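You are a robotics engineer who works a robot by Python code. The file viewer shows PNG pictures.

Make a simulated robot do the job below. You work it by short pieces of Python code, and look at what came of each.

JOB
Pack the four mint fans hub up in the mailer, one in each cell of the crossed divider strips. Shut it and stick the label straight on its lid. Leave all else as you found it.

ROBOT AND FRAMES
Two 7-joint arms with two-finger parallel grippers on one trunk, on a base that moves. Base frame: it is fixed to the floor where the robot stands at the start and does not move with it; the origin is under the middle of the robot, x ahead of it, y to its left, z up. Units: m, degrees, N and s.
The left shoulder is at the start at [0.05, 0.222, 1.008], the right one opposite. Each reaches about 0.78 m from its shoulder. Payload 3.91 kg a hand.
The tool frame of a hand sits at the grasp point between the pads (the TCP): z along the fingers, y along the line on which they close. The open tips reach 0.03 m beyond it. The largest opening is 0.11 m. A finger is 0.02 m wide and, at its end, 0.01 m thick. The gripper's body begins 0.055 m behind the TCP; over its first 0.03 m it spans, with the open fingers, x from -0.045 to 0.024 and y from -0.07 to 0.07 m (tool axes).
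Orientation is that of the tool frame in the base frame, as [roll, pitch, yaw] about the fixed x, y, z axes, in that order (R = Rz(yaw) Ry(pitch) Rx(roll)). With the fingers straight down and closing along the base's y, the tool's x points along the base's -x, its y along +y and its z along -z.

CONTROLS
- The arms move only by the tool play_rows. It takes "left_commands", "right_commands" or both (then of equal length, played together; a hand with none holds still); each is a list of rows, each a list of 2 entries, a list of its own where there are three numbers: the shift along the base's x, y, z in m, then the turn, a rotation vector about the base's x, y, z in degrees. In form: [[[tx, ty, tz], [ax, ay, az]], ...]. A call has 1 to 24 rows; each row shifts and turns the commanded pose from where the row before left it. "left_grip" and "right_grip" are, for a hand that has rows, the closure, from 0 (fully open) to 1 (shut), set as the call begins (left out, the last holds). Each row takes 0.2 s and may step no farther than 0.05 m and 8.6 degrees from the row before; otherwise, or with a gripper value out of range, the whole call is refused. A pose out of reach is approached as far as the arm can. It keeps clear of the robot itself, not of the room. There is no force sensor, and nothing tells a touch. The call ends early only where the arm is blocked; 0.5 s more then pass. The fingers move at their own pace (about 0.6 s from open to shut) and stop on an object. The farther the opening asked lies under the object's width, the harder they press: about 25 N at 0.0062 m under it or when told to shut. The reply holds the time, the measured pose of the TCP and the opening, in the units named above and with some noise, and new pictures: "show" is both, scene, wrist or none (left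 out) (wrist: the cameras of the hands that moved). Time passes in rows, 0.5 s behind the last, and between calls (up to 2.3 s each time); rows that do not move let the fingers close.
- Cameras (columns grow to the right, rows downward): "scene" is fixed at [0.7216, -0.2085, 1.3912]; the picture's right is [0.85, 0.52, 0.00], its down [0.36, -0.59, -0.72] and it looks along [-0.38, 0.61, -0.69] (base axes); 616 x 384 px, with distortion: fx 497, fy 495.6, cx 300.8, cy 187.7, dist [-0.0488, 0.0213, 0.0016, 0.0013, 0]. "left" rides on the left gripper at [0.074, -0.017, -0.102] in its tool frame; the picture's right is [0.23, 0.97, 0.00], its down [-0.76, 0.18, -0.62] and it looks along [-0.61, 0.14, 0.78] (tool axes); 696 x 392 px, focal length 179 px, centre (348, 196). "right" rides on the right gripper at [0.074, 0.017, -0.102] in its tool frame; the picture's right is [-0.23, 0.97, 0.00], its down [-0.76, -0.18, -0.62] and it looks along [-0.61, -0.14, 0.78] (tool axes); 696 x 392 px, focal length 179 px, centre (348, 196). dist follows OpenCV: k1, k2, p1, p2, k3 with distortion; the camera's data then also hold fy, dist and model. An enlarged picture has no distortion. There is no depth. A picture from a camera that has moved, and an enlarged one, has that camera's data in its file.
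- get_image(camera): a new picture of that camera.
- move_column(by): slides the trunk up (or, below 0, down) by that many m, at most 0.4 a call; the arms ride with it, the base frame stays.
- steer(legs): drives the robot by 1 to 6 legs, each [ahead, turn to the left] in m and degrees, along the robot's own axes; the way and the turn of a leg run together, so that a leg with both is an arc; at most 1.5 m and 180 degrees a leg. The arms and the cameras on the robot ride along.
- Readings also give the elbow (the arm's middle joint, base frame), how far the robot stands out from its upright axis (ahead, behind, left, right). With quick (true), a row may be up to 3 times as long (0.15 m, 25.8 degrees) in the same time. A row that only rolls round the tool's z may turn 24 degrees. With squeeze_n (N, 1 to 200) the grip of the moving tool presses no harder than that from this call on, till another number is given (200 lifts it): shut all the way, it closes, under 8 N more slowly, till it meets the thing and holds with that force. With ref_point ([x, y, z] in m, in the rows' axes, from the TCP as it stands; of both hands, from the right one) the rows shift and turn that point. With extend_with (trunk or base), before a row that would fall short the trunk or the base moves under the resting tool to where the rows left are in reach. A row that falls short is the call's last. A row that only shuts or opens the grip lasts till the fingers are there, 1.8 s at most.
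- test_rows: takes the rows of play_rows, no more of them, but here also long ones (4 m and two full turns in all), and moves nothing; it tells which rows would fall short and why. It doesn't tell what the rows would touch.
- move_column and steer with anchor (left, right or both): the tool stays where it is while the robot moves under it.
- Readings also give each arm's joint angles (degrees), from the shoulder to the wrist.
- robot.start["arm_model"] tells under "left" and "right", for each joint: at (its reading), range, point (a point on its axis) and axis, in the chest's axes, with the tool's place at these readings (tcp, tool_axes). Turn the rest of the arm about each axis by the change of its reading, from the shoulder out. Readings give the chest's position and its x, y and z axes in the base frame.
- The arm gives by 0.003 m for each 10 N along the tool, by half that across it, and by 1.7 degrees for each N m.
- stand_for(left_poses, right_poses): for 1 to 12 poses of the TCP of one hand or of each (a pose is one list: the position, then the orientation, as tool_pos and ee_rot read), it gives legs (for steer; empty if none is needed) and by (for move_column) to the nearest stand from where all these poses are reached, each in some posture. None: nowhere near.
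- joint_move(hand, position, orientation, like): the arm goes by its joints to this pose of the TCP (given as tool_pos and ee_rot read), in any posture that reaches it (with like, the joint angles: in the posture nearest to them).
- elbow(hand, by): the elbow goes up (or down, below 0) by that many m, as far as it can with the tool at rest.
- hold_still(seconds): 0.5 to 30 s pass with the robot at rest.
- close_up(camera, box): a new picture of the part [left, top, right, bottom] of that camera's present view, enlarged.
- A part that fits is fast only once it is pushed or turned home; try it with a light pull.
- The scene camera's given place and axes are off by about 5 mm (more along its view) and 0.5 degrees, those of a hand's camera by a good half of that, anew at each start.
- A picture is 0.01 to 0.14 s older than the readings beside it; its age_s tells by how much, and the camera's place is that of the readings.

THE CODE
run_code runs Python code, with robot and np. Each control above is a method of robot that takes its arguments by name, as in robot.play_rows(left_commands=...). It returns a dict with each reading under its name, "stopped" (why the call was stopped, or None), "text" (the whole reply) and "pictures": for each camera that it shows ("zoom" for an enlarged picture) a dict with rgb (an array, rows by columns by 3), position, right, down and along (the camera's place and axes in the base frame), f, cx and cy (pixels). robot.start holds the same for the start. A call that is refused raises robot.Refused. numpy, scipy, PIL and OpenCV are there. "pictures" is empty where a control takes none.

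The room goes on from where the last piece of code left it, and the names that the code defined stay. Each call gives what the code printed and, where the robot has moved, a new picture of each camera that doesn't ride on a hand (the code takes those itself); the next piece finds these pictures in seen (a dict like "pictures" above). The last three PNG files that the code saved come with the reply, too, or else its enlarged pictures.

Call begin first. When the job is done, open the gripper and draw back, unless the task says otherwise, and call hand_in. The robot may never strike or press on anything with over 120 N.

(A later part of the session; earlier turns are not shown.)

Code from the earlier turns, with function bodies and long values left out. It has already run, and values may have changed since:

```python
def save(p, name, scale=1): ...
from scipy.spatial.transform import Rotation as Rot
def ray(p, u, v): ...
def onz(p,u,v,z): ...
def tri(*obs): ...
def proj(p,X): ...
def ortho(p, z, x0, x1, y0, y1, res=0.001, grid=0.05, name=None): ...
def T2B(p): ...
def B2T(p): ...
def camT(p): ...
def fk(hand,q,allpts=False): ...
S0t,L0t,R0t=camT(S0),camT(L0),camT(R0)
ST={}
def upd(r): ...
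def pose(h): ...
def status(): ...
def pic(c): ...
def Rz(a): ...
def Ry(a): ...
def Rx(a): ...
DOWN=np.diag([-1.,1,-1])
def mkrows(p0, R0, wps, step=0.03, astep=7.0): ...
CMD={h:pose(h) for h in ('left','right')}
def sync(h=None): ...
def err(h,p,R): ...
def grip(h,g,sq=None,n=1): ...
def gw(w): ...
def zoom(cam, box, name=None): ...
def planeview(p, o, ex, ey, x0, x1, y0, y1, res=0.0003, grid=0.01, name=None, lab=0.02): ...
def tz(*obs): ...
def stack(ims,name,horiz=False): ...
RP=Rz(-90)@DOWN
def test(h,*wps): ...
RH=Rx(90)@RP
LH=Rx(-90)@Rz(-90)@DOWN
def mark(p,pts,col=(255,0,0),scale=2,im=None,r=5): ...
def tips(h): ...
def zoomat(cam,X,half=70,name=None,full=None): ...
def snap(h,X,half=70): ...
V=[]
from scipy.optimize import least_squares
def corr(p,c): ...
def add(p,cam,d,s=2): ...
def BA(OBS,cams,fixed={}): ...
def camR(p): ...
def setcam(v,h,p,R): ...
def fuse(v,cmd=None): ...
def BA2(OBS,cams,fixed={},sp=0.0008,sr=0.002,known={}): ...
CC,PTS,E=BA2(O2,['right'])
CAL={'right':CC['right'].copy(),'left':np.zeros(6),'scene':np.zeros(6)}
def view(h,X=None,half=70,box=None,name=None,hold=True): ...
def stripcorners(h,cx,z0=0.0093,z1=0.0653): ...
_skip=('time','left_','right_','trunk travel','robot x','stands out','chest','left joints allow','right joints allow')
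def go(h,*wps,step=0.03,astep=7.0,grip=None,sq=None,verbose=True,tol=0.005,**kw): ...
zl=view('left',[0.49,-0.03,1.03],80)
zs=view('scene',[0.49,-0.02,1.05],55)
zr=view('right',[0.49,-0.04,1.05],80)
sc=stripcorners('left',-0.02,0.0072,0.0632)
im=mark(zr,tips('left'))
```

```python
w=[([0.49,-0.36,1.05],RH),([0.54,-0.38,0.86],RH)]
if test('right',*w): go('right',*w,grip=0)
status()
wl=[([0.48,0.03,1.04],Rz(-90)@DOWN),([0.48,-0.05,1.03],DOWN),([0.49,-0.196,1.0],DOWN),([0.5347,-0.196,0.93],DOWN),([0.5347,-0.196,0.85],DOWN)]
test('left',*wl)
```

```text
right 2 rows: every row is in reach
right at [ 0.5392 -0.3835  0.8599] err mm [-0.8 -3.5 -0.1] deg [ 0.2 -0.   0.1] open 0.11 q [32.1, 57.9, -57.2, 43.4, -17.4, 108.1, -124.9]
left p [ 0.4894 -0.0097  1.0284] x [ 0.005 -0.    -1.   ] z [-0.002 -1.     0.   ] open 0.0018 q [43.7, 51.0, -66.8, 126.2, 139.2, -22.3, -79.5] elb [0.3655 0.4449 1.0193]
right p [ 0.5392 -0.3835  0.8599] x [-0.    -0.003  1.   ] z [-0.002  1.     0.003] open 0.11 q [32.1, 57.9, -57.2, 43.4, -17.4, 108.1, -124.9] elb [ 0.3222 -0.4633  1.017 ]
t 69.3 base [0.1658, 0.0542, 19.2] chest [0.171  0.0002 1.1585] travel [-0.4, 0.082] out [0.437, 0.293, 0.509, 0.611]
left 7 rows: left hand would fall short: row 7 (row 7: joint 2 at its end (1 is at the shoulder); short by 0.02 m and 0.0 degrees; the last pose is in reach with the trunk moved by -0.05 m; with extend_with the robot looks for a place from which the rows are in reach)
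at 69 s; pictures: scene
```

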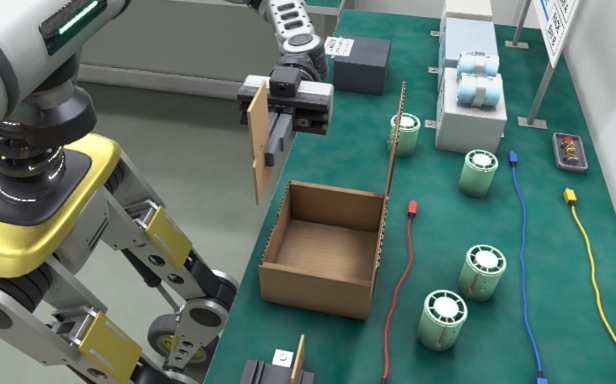

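```python
r=upd(robot.move_column(by=-0.08,anchor='both')); status(); print(err('left',*CMD['left']),err('right',*CMD['right']))
sync()
if test('left',*wl):
    go('left',*wl[:3],astep=5); status()
```

```text
left p [ 0.4892 -0.0097  1.0291] x [ 0.003 -0.    -1.   ] z [-0. -1.  0.] open 0.0018 q [61.7, 53.7, -70.2, 131.8, 139.0, -17.8, -62.7] elb [0.3916 0.4519 0.994 ]
right p [ 0.5393 -0.3837  0.8602] x [ 0. -0.  1.] z [-0.002  1.     0.   ] open 0.11 q [32.0, 71.0, -55.0, 63.0, -11.0, 101.1, -116.5] elb [ 0.291  -0.501   0.9898]
t 70.9 base [0.1658, 0.0542, 19.2] chest [ 0.1705 -0.0005  1.0785] travel [-0.32, 0.162] out [0.437, 0.293, 0.516, 0.61]
(array([-0.0008, -0.0022,  0.0001]), array([-0.0014, -0.2   ,  0.    ])) (array([-0.0007, -0.0037,  0.0002]), array([0. , 0. , 0.1]))
left 7 rows: every row is in reach
left at [ 0.4909 -0.1952  0.9987] err mm [ 0.9  0.8 -1.3] deg [-0.1 -0.1  0.3] open 0.0018 q [113.3, -22.1, -91.0, 67.3, 113.6, -89.3, 89.3]
left p [ 0.4909 -0.1952  0.9987] x [-1.    -0.005 -0.002] z [ 0.002 -0.002 -1.   ] open 0.0018 q [113.3, -22.1, -91.0, 67.3, 113.6, -89.3, 89.3] elb [0.4659 0.091  1.1849]
right p [ 0.54   -0.3836  0.86  ] x [ 0.    -0.002  1.   ] z [0.    1.    0.002] open 0.11 q [32.0, 71.0, -55.0, 62.9, -10.9, 101.1, -116.6] elb [ 0.2897 -0.5     0.9889]
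t 81.2 base [0.1658, 0.0542, 19.2] chest [ 0.1704 -0.0006  1.0785] travel [-0.32, 0.162] out [0.437, 0.293, 0.293, 0.61]
at 81 s; pictures: scene
```

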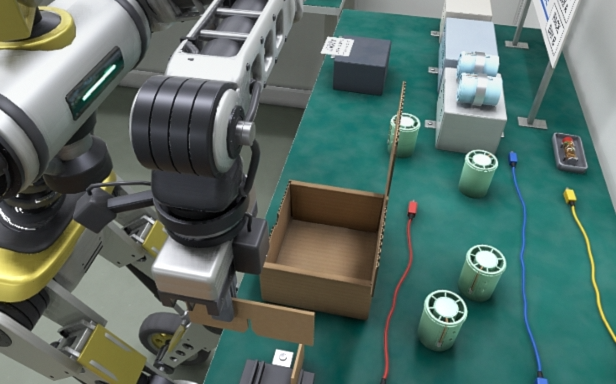

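```python
go('left',([0.5347,-0.196,0.94],DOWN),([0.5347,-0.196,0.911],DOWN),step=0.02)
zr=view('right',[0.555,-0.196,0.845],40); zl=view('left',[0.55,-0.196,0.845],60)
sc=stripcorners('left',-0.02,0.0072,0.0632)
A2=[PTS[k] for k in PTS if k[:2]=='a2']
im=mark(zr,A2); mark(zr,sc,(0,255,255),im=im); im.save('z1.png')
im=mark(zl,A2); mark(zl,sc,(0,255,255),im=im); im.save('z2.png')
```

```text
left at [ 0.534  -0.1958  0.9097] err mm [-0.7  0.2 -1.3] deg [-0.1 -0.1  0.3] open 0.0018 q [103.1, -23.5, -101.2, 61.8, 108.4, -81.5, 83.0]
at 84 s; pictures: scene, z1.png, z2.png
```

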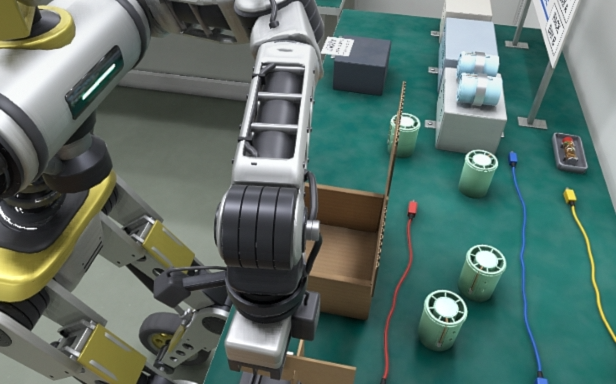

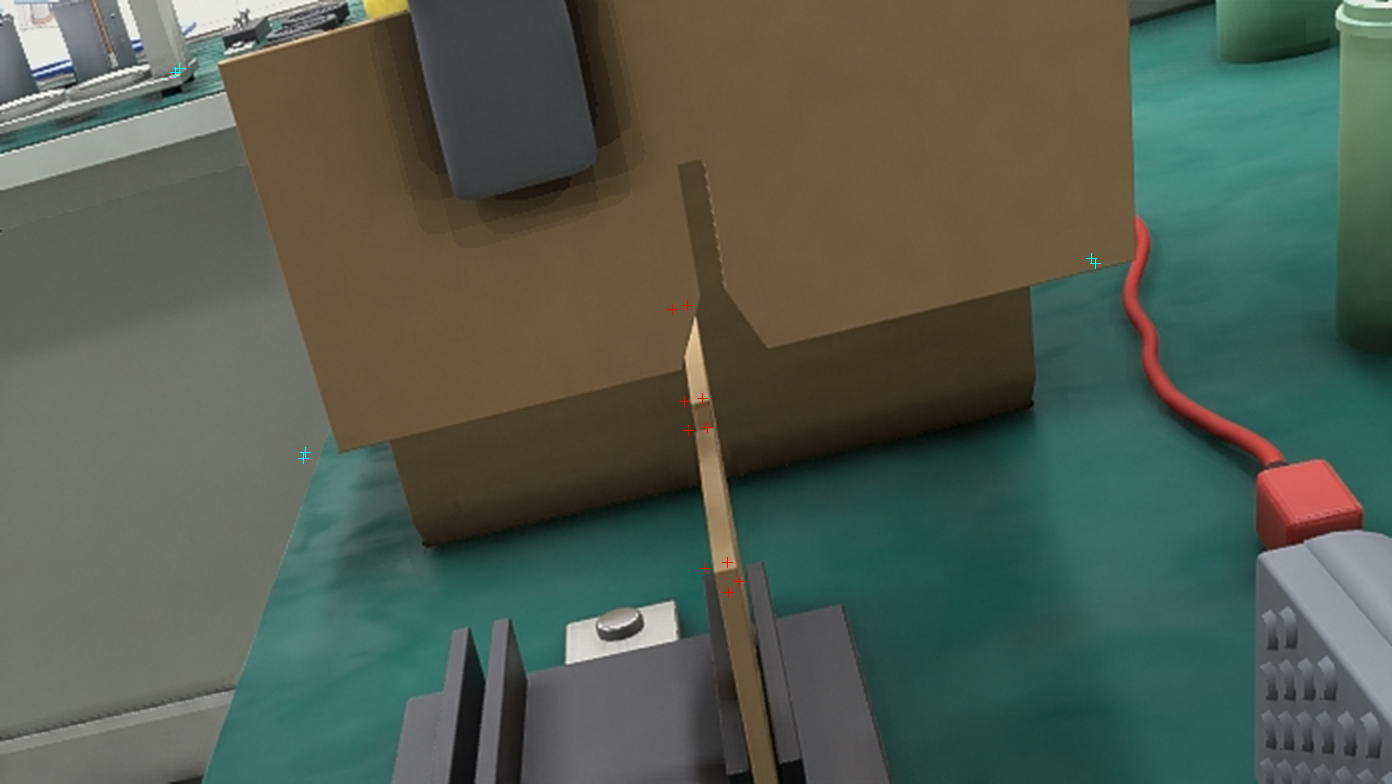

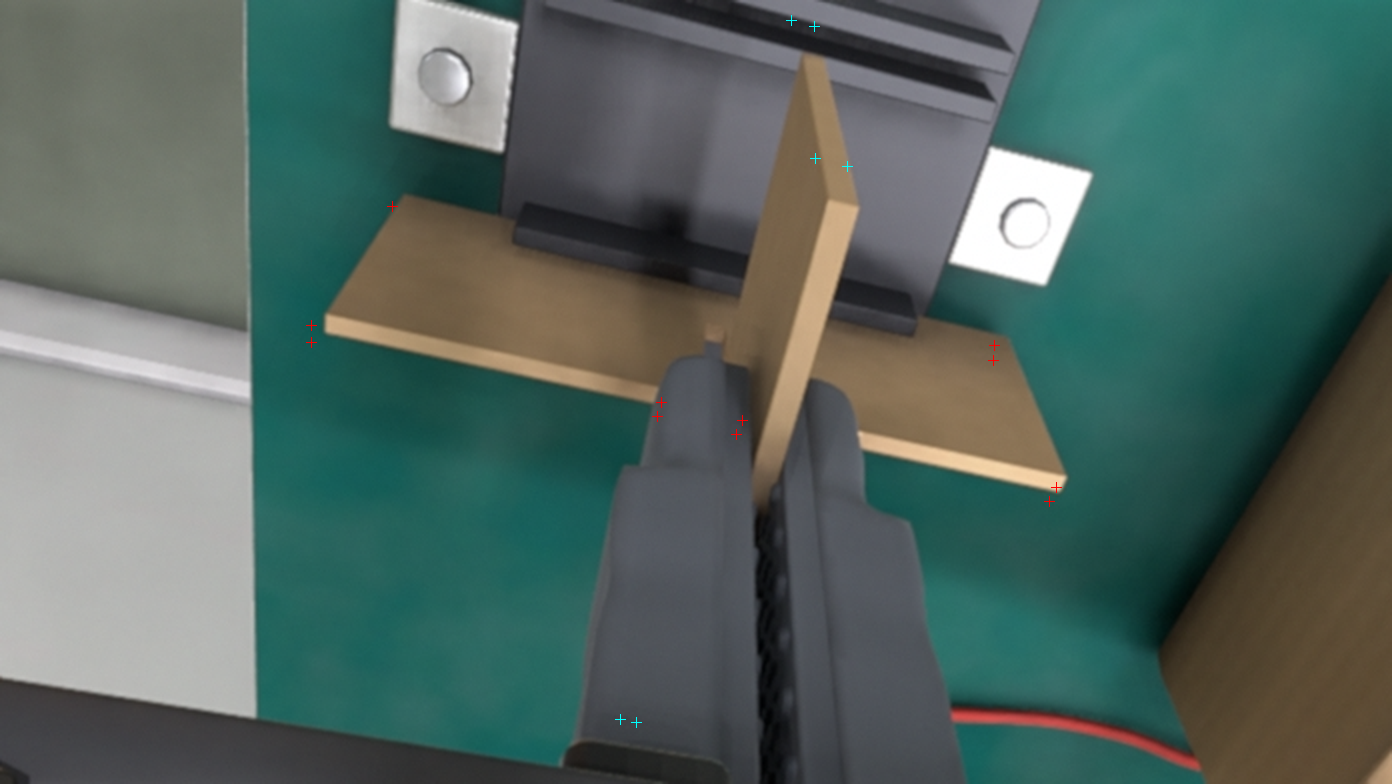

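```python
def onplane(p,u,v,axis,val,s=2):
    o,d=ray(p,u/s,v/s); return o+d*(val-o[axis])/d[axis]
for n,(u,v) in dict(BL=(341,452),BR=(1135,260),fun=(768,348),sl1=(679,165),sl2=(701,159),sl3=(724,287),TL=(220,65),f1=(457,197),f2=(596,164)).items(): print(n,onplane(zr,u,v,1,-0.1975))
for n,(u,v,vv) in dict(a=(692,404,-0.189),b=(709,401,-0.189),c=(697,431,-0.2027),d=(714,429,-0.2027),e=(714,572,-0.259),f=(737,568,-0.259)).items(): print(n,onplane(zr,u,v,1,vv))
def pnp(p,d,s=2,sp=0.003,sr=0.005):
    def res(c):
        q=corr(p,c); out=[]
        for X,(u,v) in d:
            X=np.asarray(X); out+=list((proj(q,X)-[u/s,v/s])/q['f']*((X-q['position'])@q['along'])/0.0003)
        return np.r_[out,c[:3]/sp,c[3:]/sr]
    r=least_squares(res,np.zeros(6),x_scale=0.001); print('pnp',r.x*1000,'res',(r.fun[:-6]*0.3).round(1)); return corr(p,r.x),r.x
zl2,c=pnp(zl,[(PTS['a2TRf'],(325,316)),(PTS['a2TRb'],(325,333)),(PTS['a2TLf'],(1067,477)),(PTS['a2TLb'],(1062,492)),([0.5534,-0.2589,0.7837],(404,196)),([0.5537,-0.1332,0.7837],(1008,338))])
for u,v in [(804,55),(825,59),(828,200),(858,208)]: print(onplane(zl2,u,v,0,0.497))
```

```text
BL [ 0.498  -0.1975  0.8474]
BR [ 0.6235 -0.1975  0.847 ]
fun [ 0.5676 -0.1975  0.8473]
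sl1 [ 0.5591 -0.1975  0.8756]
sl2 [ 0.5624 -0.1975  0.8756]
sl3 [ 0.5625 -0.1975  0.8576]
TL [ 0.4982 -0.1975  0.9032]
f1 [ 0.5263 -0.1975  0.879 ]
f2 [ 0.5473 -0.1975  0.8785]
a [ 0.5544 -0.189   0.839 ]
b [ 0.5572 -0.189   0.8389]
c [ 0.5545 -0.2027  0.8391]
d [ 0.5572 -0.2027  0.8387]
e [ 0.5538 -0.259   0.8389]
f [ 0.5569 -0.259   0.8387]
pnp [-1.7394  0.9964 -0.3285 -3.5141 -1.6046 -0.5219] res [ 0.1 -0.2 -0.  -0.1  0.2  0.1 -0.2  0.  -0.1  0.2 -0.  -0.1]
[ 0.497  -0.1965  0.8479]
[ 0.497  -0.1936  0.8471]
[ 0.497  -0.1967  0.9029]
[ 0.497  -0.1938  0.9031]
at 84 s; pictures: none, as the robot has not moved
```

```python
go('left',([0.5297,-0.1965,0.911],DOWN))
go('left',([0.5297,-0.1965,0.885],DOWN),step=0.008)
zr=view('right',[0.555,-0.196,0.835],33,name='z1.png'); zl=view('left',[0.55,-0.196,0.835],60,name='z2.png')
```

```text
left at [ 0.5309 -0.1969  0.9098] err mm [ 1.2 -0.4 -1.2] deg [-0.1 -0.1  0.3] open 0.0018 q [103.3, -23.3, -101.0, 63.0, 108.4, -81.3, 84.0]
left at [ 0.5302 -0.1952  0.8846] err mm [ 0.5  1.3 -0.4] deg [-0.1 -0.1  0.3] open 0.0018 q [100.1, -23.4, -101.8, 63.1, 105.6, -80.3, 84.5]
at 87 s; pictures: scene, z1.png, z2.png
```

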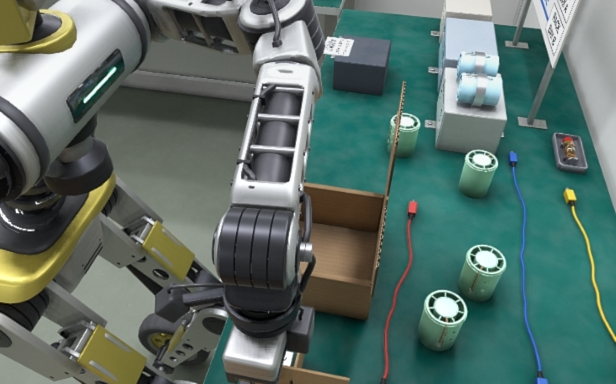

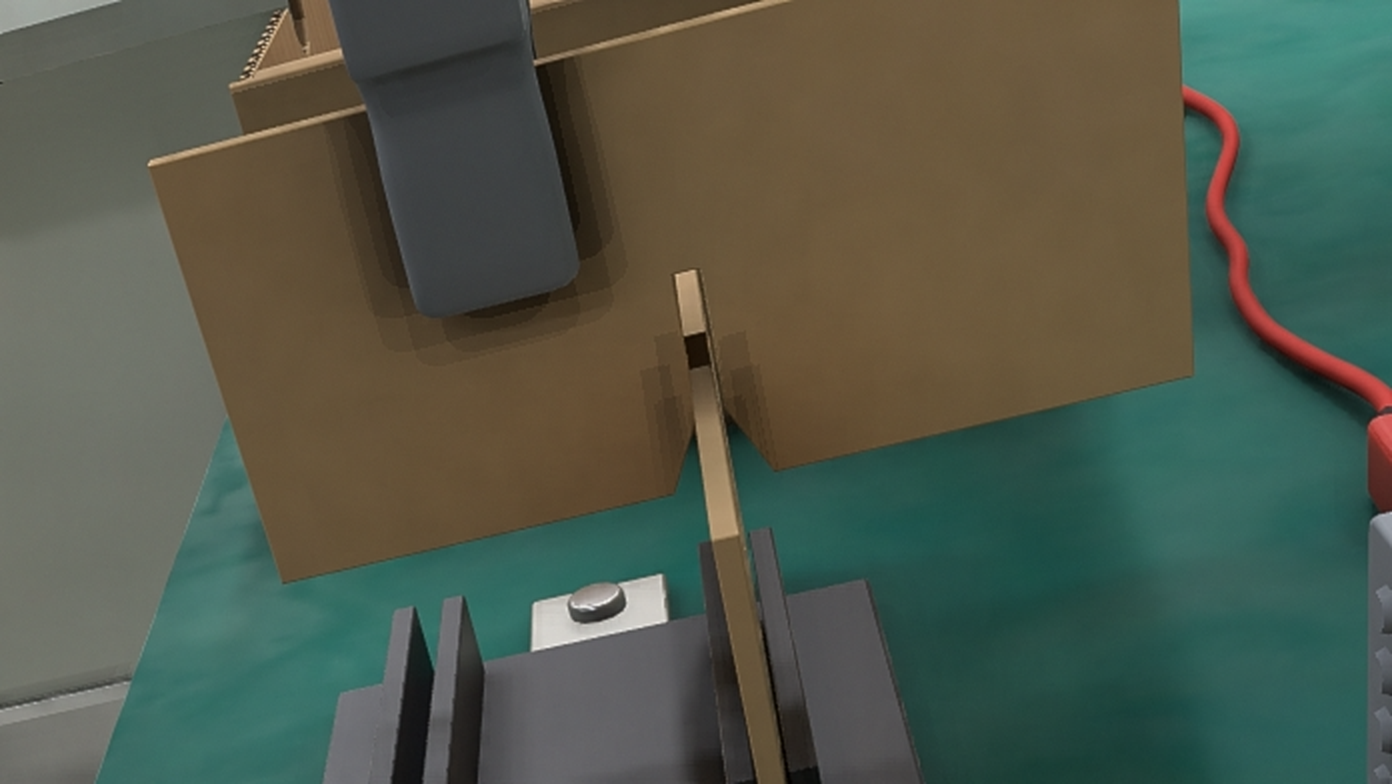

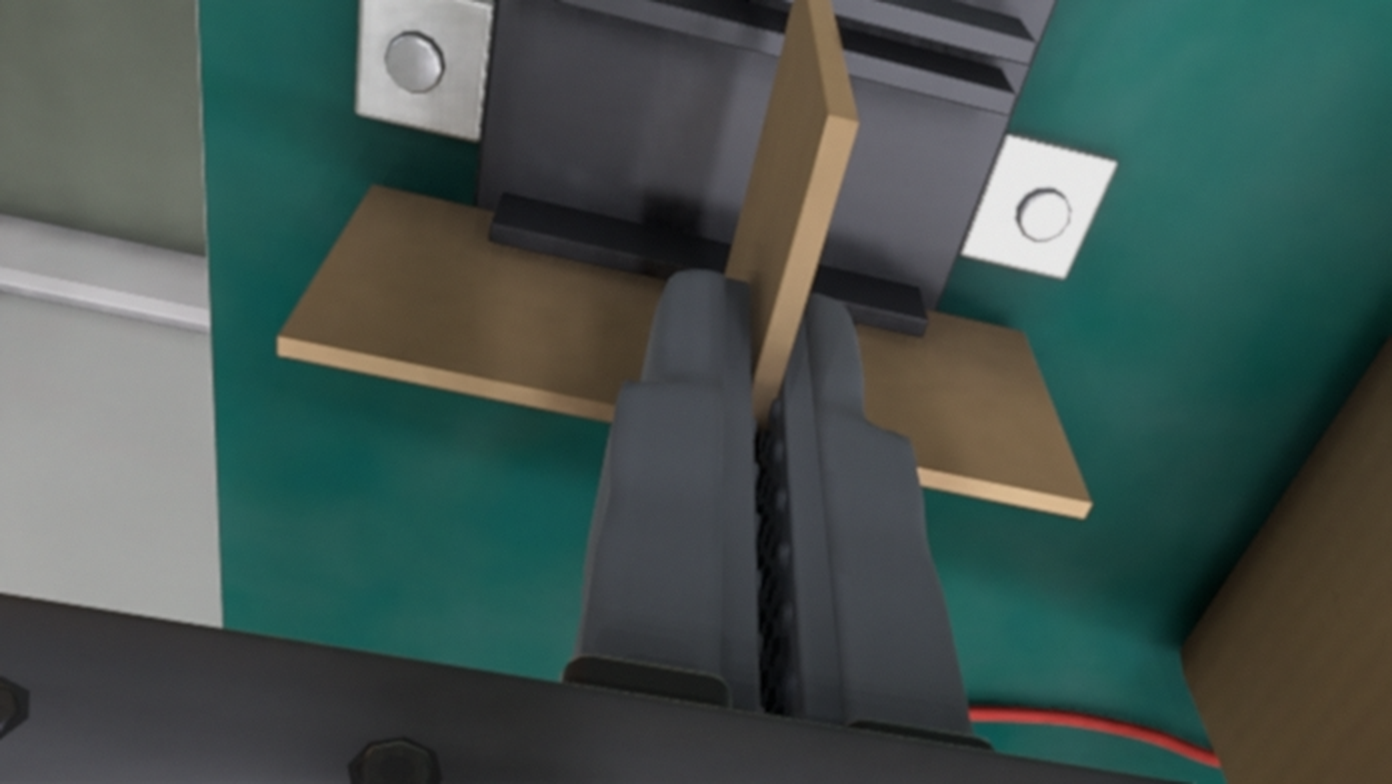

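```python
print(tz((zr,395,610,2),(V[1],805,220,2)))
print(tz((zr,752,533,2),(V[2],539,216,2)), tz((zr,772,528,2),(V[2],536,204,2)))
print(onplane(zr,395,610,1,-0.155), onplane(zr,772,528,1,-0.155), onplane(zr,283,583,1,-0.1975), onplane(zr,1193,376,1,-0.1975))
go('left',([0.5297,-0.1965,0.866],DOWN),step=0.005)
zr=view('right',[0.555,-0.196,0.825],33,name='z1.png')
```

```text
(array([ 0.4983, -0.156 ,  0.7959]), [0.0021, 0.0021])
(array([ 0.559 , -0.1556,  0.7961]), [0.0002, 0.0002]) (array([ 0.562 , -0.1556,  0.7963]), [0.0001, 0.0001])
[ 0.5    -0.155   0.7966] [ 0.5621 -0.155   0.796 ] [ 0.4932 -0.1975  0.8214] [ 0.619  -0.1975  0.821 ]
left at [ 0.5299 -0.196   0.8649] err mm [ 0.2  0.5 -1.1] deg [ 0.  -0.1  0.3] open 0.0018 q [97.4, -23.6, -102.2, 62.8, 103.1, -79.7, 84.8]
at 88 s; pictures: scene, z1.png
```

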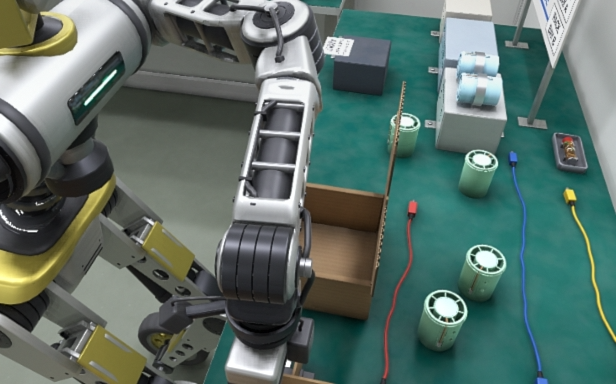

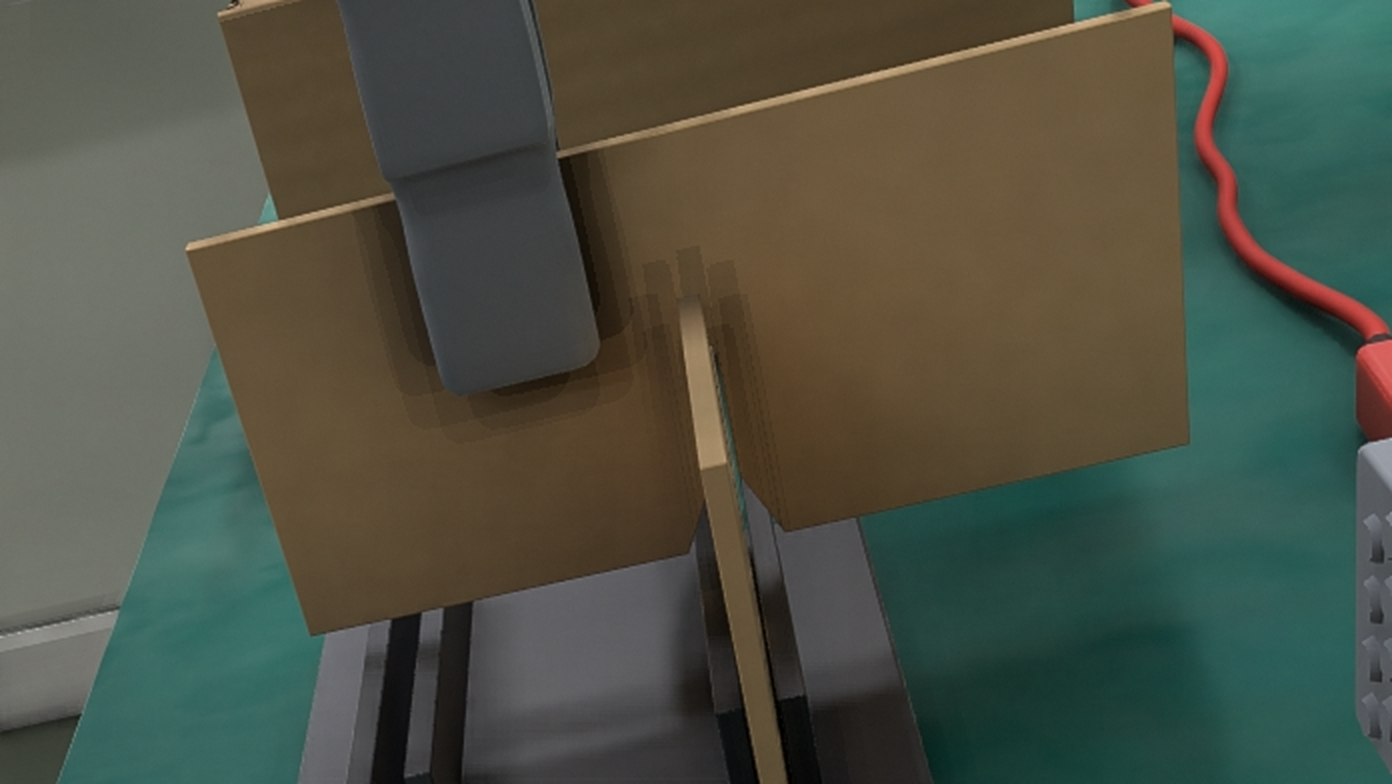

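```python
go('left',([0.5297,-0.1965,0.860],DOWN),step=0.003)
grip('left',gw(0.02),n=2)
go('left',([0.525,-0.1965,0.92],DOWN),step=0.015)
zr=view('right',[0.555,-0.196,0.825],33,name='z1.png')
zl=view('left',[0.55,-0.196,0.835],70,name='z2.png')
```

```text
left at [ 0.5303 -0.1961  0.8598] err mm [ 0.6  0.4 -0.2] deg [-0.1 -0.   0.3] open 0.0018 q [95.6, -23.5, -101.5, 62.6, 101.0, -80.2, 85.0]
left opening 0.0197
left at [ 0.5254 -0.1953  0.9195] err mm [ 0.4  1.2 -0.5] deg [-0.1 -0.   0.2] open 0.0197 q [101.3, -22.5, -95.1, 64.0, 103.5, -86.1, 85.8]
at 92 s; pictures: scene, z1.png, z2.png
```

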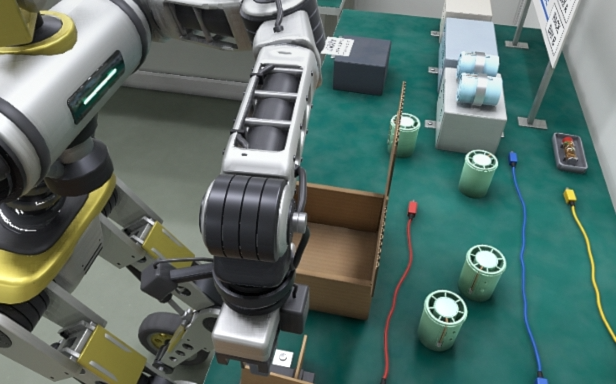

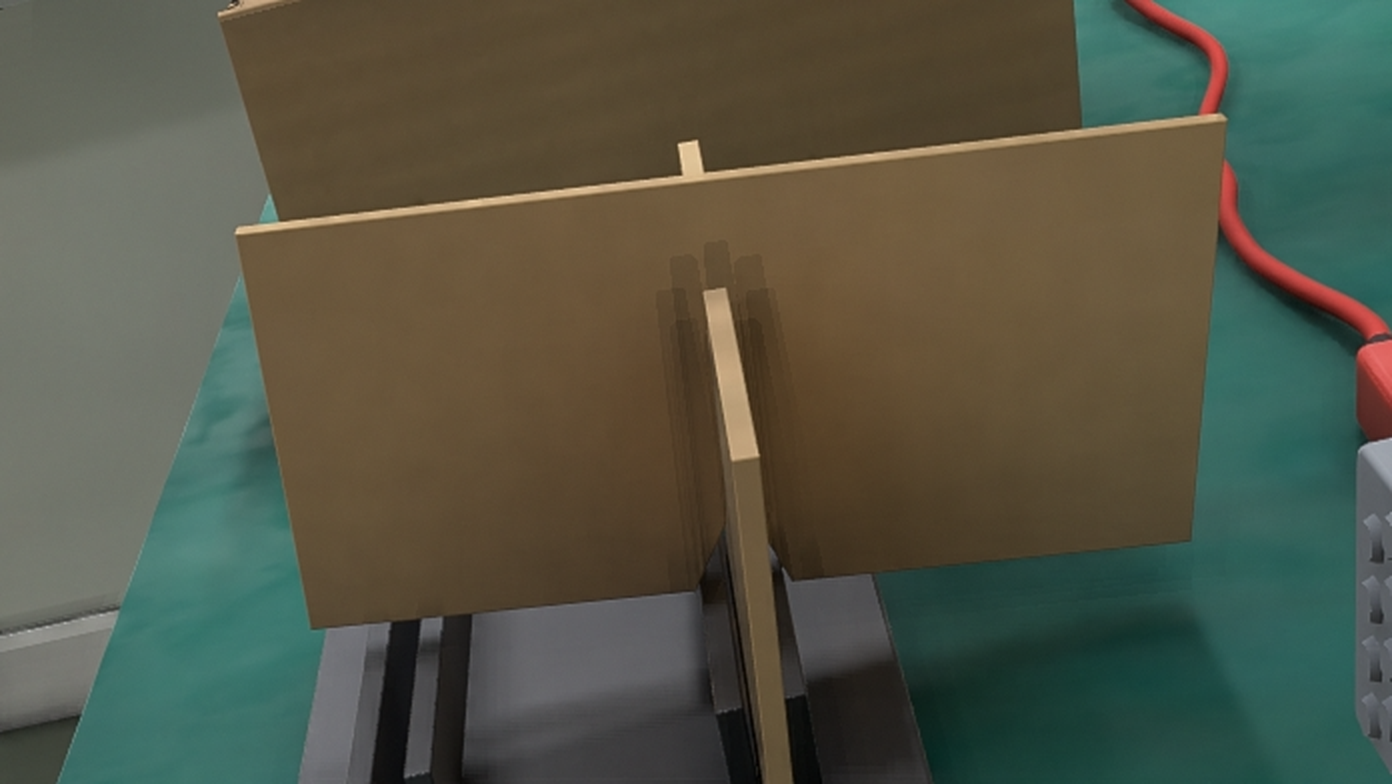

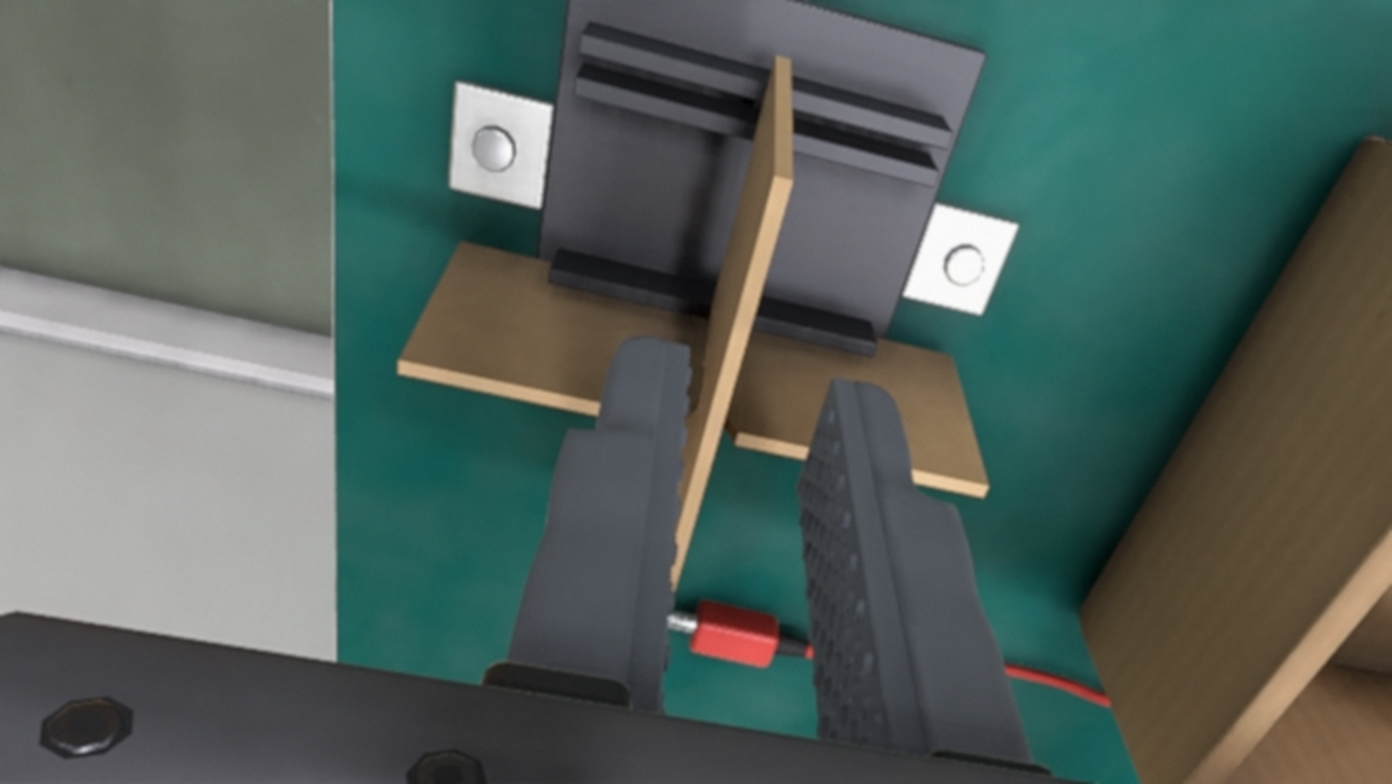

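```python
LV=[zl]
go('left',([0.49,-0.19,0.99],DOWN),([0.49,-0.03,0.96],DOWN),grip=0)
LV.append(view('left',box=[170,0,560,220],name='l1.png'))
go('left',([0.49,0.18,1.0],Rz(-40)@DOWN),([0.50,0.16,0.95],Rz(-80)@DOWN))
LV.append(view('left',box=[170,0,560,220],name='l2.png'))
go('left',([0.49,0.25,1.02],Rz(-40)@DOWN),([0.49,0.35,1.02],DOWN))
SV=view('scene',box=[190,160,450,384],name='s1.png')
```

```text
left at [ 0.4915 -0.0286  0.9596] err mm [ 1.5  1.4 -0.4] deg [-0.3 -0.1  0.3] open 0.1098 q [106.2, 11.2, -90.1, 108.1, 105.8, -87.7, 96.8]
left at [0.5022 0.1597 0.949 ] err mm [ 2.2 -0.3 -1. ] deg [0.2 0.  0.1] open 0.1098 q [97.1, 49.7, -84.1, 127.5, 100.7, -96.3, -1.1]
left at [0.4906 0.3503 1.019 ] err mm [ 0.6  0.3 -1. ] deg [0.1 0.3 0.5] open 0.1098 q [105.9, 81.6, -79.3, 120.3, 106.2, -111.5, 42.5]
at 102 s; pictures: scene, l1.png, l2.png, s1.png
```

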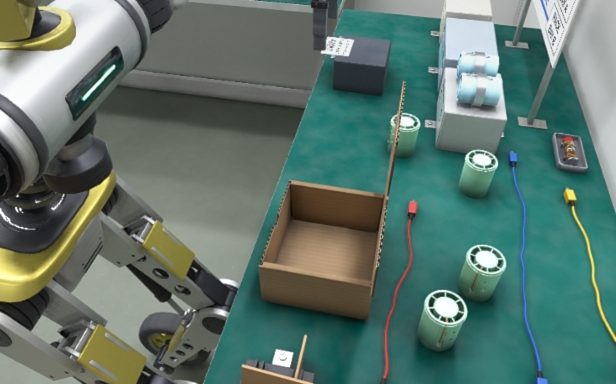

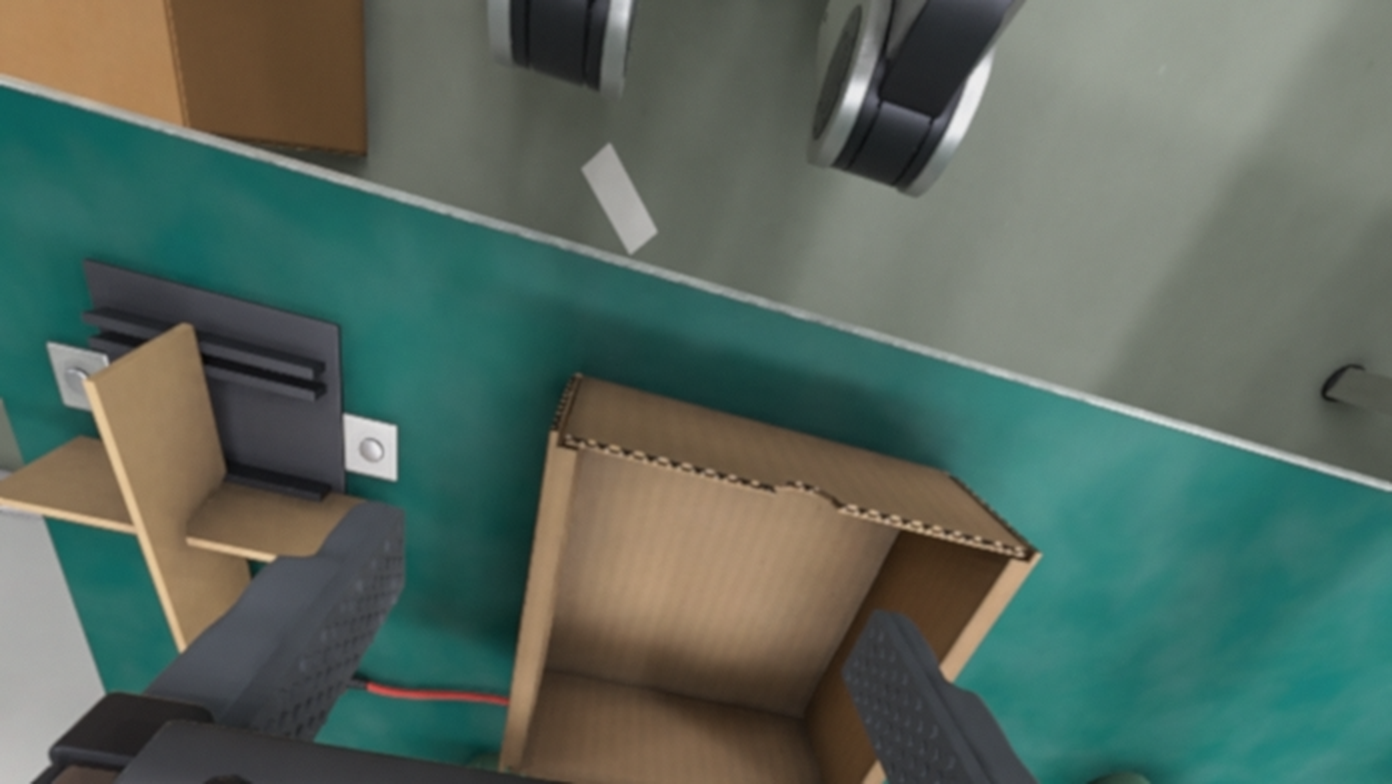

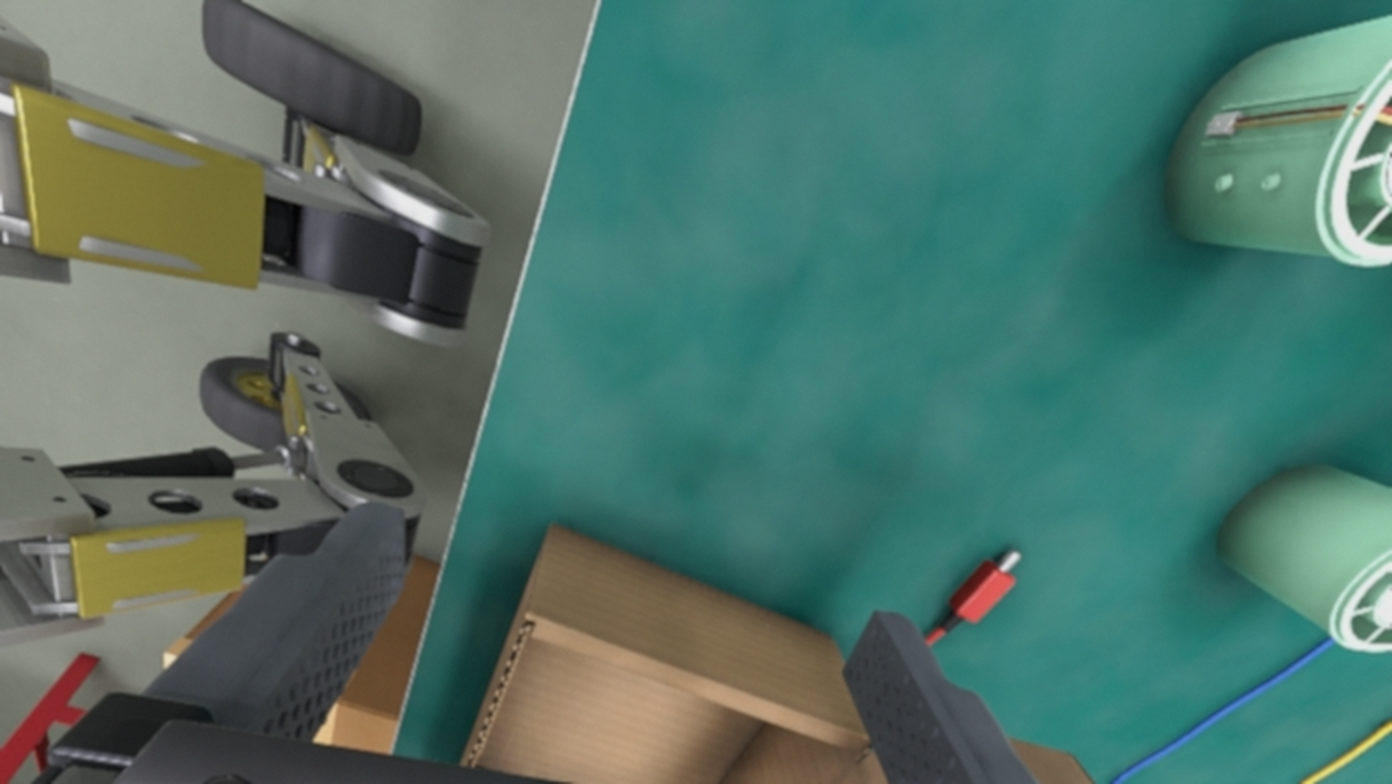

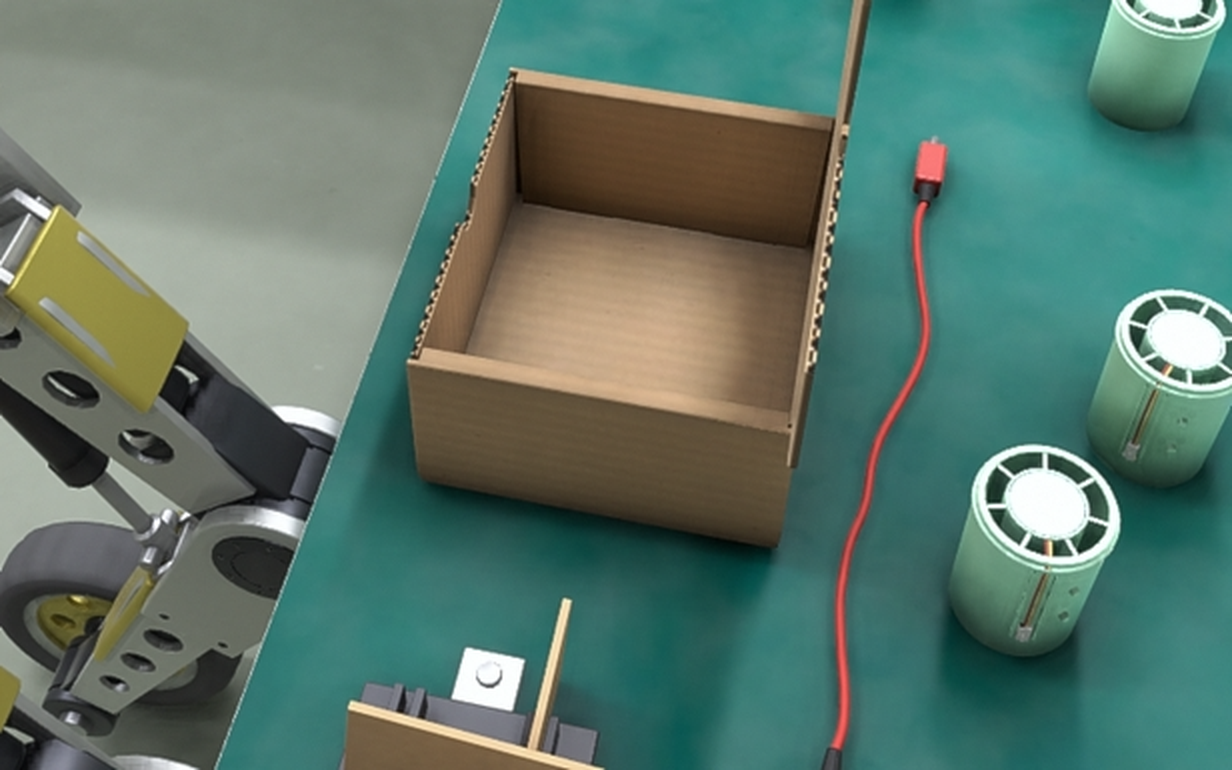

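```python
w=[([0.50,-0.38,0.98],RH),([0.48,-0.25,1.0],RP),([0.48,-0.15,0.98],DOWN),([0.50,0.0,0.97],DOWN)]
RV=[]
if test('right',*w):
    go('right',*w)
    RV.append(view('right',box=[170,0,560,220],name='r1.png'))
    go('right',([0.45,0.03,0.97],Rz(-10)@Ry(-30)@DOWN))
    RV.append(view('right',box=[150,0,540,220],name='r2.png'))
```

```text
right 6 rows: every row is in reach
right at [0.4975 0.0012 0.9705] err mm [-2.5  1.2  0.5] deg [-0.2  0.1 -0.1] open 0.11 q [95.9, 15.4, -79.2, 110.7, -80.2, 99.7, -83.3]
right at [0.448  0.0294 0.9699] err mm [-2.  -0.6 -0.1] deg [ 0.1 -0.3  0. ] open 0.11 q [113.8, -0.7, -90.1, 125.1, -92.2, 97.5, -45.3]
at 113 s; pictures: scene, r1.png, r2.png
```

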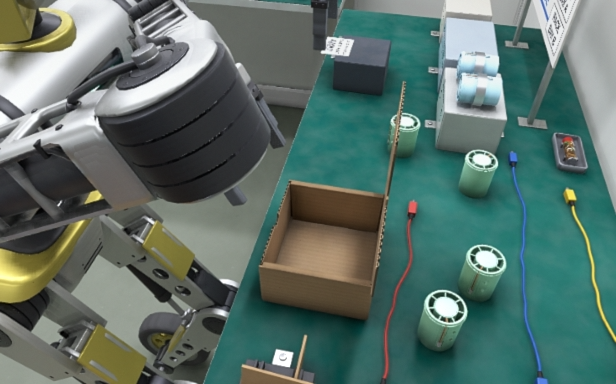

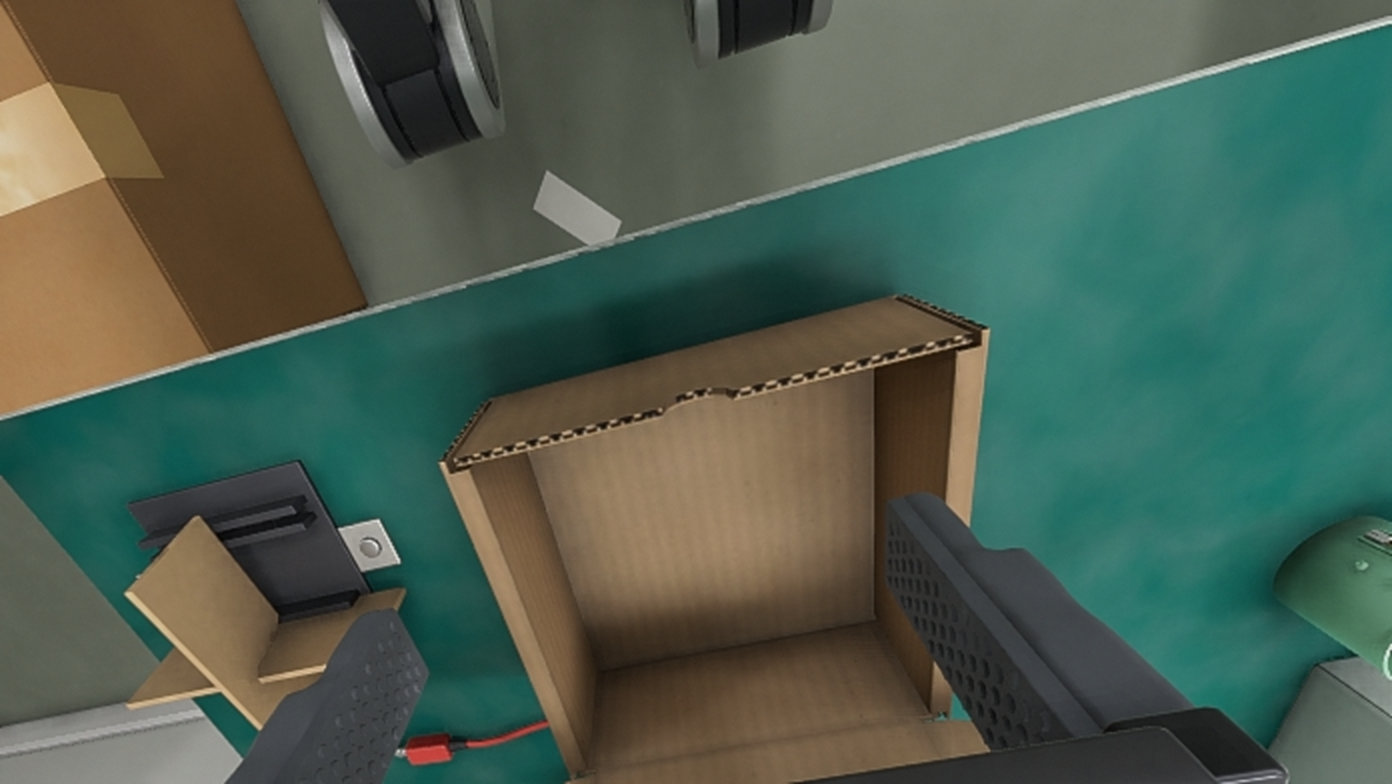

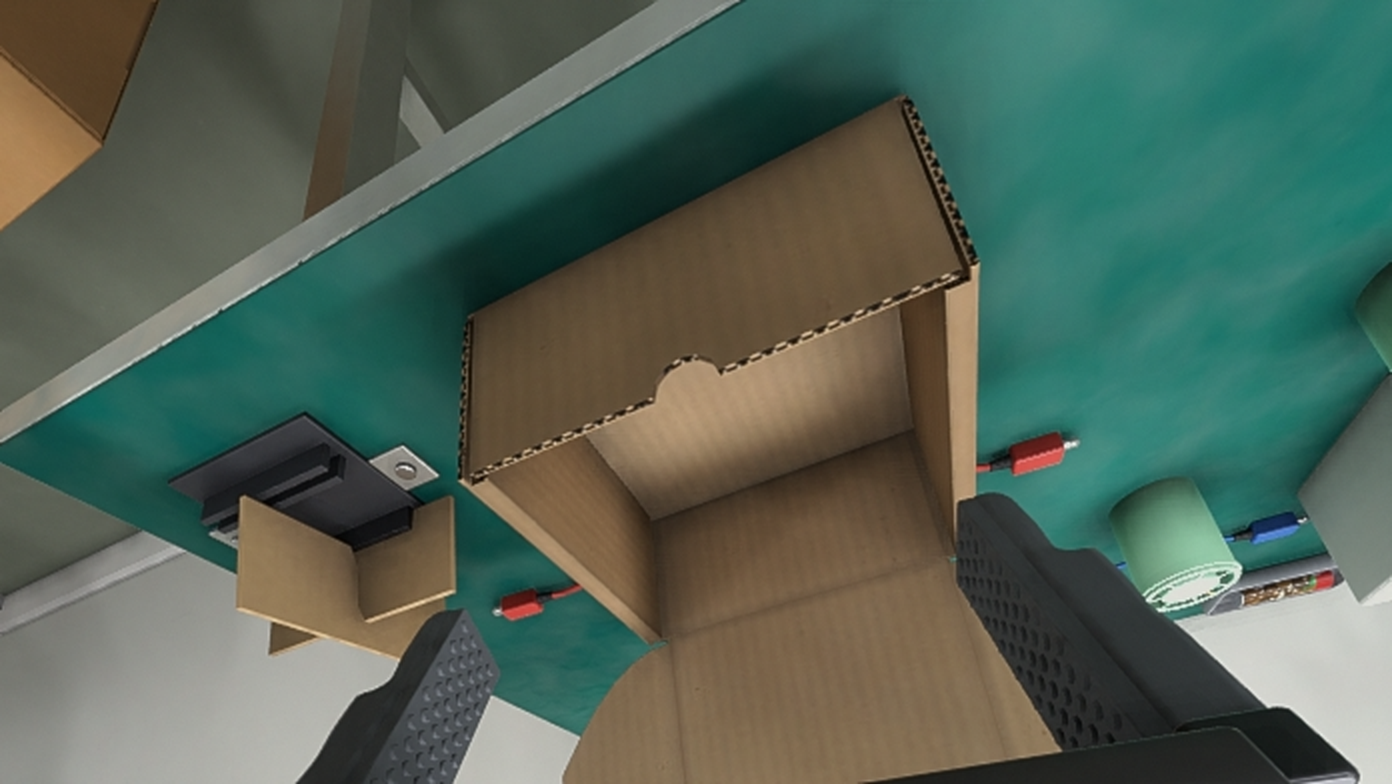

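```python
OBS=[]
add(RV[0]['raw'],'right',dict(bTFR=(440,462),bTFL=(989,329),bBFR=(489,398),bBFL=(901,294),iBBR=(597,670),iBBL=(875,620),pFL=(301,462),pFR=(130,503),boltL=(370,546),Bf=(128,594),tape1=(548,171),tape2=(533,207),tape3=(622,222)))
add(RV[1]['raw'],'right',dict(bTFR=(459,479),bTFL=(979,263),bBFR=(469,315),bBFL=(906,96),iBBR=(654,520),iBBL=(914,430),pFL=(305,414),pFR=(168,484),boltL=(405,469),Bf=(238,607),ATL=(455,590),red1=(1077,442),f2=(1193,585)))
add(V[4],'right',dict(bTFR=(1243,146),bBFR=(1143,64),boltL=(875,314),pFL=(804,167),pFR=(504,240)))
add(V[3],'right',dict(bTFR=(137,670),bBFR=(300,558),boltL=(517,342),boltR=(976,312),pFL=(615,524),pFR=(935,505)))
add(V[2],'right',dict(bTFR=(149,666),bBFR=(299,489),boltL=(507,319),boltR=(943,295)))
add(LV[0]['raw'],'left',dict(boltL=(963,266),boltR=(492,149),pFL=(985,53),ATL=(988,485),Bf=(783,179)))
add(LV[1]['raw'],'left',dict(bTFR=(550,431),bTFL=(1041,555),bBFR=(577,374),bBFL=(950,472),iBBR=(546,670),iBBL=(805,717),pFL=(340,326),pFR=(85,260),boltL=(370,451),Bf=(88,380),tape1=(610,143),tape2=(582,168),tape3=(658,230)))
add(LV[2]['raw'],'left',dict(bTFL=(522,610),bBFL=(553,526),red1=(1016,553),iBBL=(763,722)))
add(SV['raw'],'scene',dict(bTFR=(407,361),bTFL=(511,68),bBFR=(419,478),boltL=(489,674),pFL=(366,683),ATL=(563,599),red1=(935,138),Bf=(349,706)))
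add(S0t,'scene',dict(f2=(963,318)))
CC,P2,E=BA2(OBS,['left','scene'],fixed={'right':CAL['right']},known={k:PTS[k] for k in ('pFL','pFR')})
print(CC); print(E)
for k,v in P2.items(): print(k,v)
```

```text
rms mm 1.4391092711552849 max 9.23076156488825
[[ 1.4046 -0.095   2.4603  4.0055 -3.2063 -7.1745]
 [-1.5258 -0.1023  1.5112 -4.5689  2.8954  4.1948]
 [ 0.4266  0.0413  0.1495  1.5794  0.0459 -0.9179]
 [ 0.0039 -0.1301  0.0971 -0.3736 -0.2934 -0.8146]
 [-0.0384  0.1629 -0.4757 -0.7058 -0.7612  1.0164]
 [-0.3256  0.7251 -1.8265 -1.8734  0.1976  1.2169]
 [-0.2536 -0.1757 -2.7017 -6.5521 -2.4454 -0.8586]
 [ 0.5379 -0.376   4.6984 10.2433  2.0639 -0.8612]
 [-0.      0.      0.     -0.      0.      0.    ]
 [-0.     -0.      0.      0.      0.     -0.    ]]
{'left': array([-0.0006,  0.0024,  0.0024,  0.0114, -0.0011, -0.0031]), 'scene': array([ 0.0044,  0.0072,  0.0087, -0.0008,  0.0017,  0.0042])}
[('bTFL', [1.0, 0.3]), ('bBFL', [0.3, 1.5]), ('iBBR', [1.3, 0.5]), ('iBBL', [-1.5, -2.4]), ('boltL', [0.3, 0.9]), ('Bf', [-0.1, -0.8]), ('tape2', [0.1, 0.8]), ('tape3', [-0.1, -1.1]), ('bTFR', [0.6, -0.3]), ('bTFL', [1.2, -2.2]), ('bBFR', [-0.1, -0.6]), ('bBFL', [1.0, -2.5]), ('iBBR', [-0.2, 0.7]), ('iBBL', [-5.6, 9.2]), ('pFR', [0.4, -1.0]), ('boltL', [0.8, 0.6]), ('Bf', [1.1, 0.5]), ('ATL', [-0.7, -0.5]), ('red1', [1.0, -3.3]), ('boltL', [-0.0, -1.0]), ('ATL', [0.1, 0.6]), ('Bf', [-0.2, -0.6]), ('bTFL', [-1.0, -0.1]), ('bBFR', [-0.8, 0.0]), ('bBFL', [-1.0, 1.8]), ('iBBR', [-0.5, -1.4]), ('iBBL', [4.5, 0.1]), ('pFL', [-0.9, 0.1]), ('tape2', [0.4, -0.7]), ('tape3', [-0.5, 1.0]), ('bTFL', [-0.2, 2.7]), ('bBFL', [-1.8, 1.3]), ('red1', [1.5, 3.9]), ('iBBL', [0.6, -8.0])]
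ATL [ 0.5569 -0.1325  0.84  ]
Bf [ 0.499  -0.1949  0.8589]
bBFL [0.4828 0.1084 0.78  ]
bBFR [ 0.4805 -0.0588  0.7816]
bTFL [0.482  0.1093 0.8593]
bTFR [ 0.4802 -0.0601  0.8612]
boltL [ 0.5295 -0.1384  0.7848]
boltR [ 0.5291 -0.2523  0.7844]
f2 [0.7769 0.2383 0.847 ]
iBBL [0.5977 0.0859 0.8189]
iBBR [ 0.6212 -0.0492  0.7893]
pFL [ 0.4852 -0.1506  0.7824]
pFR [ 0.4848 -0.2398  0.7821]
red1 [0.6778 0.18   0.7859]
tape1 [ 0.3804 -0.0959  0.0284]
tape2 [ 0.4111 -0.123   0.0511]
tape3 [ 0.4506 -0.0174  0.035 ]
at 113 s; pictures: none, as the robot has not moved
```

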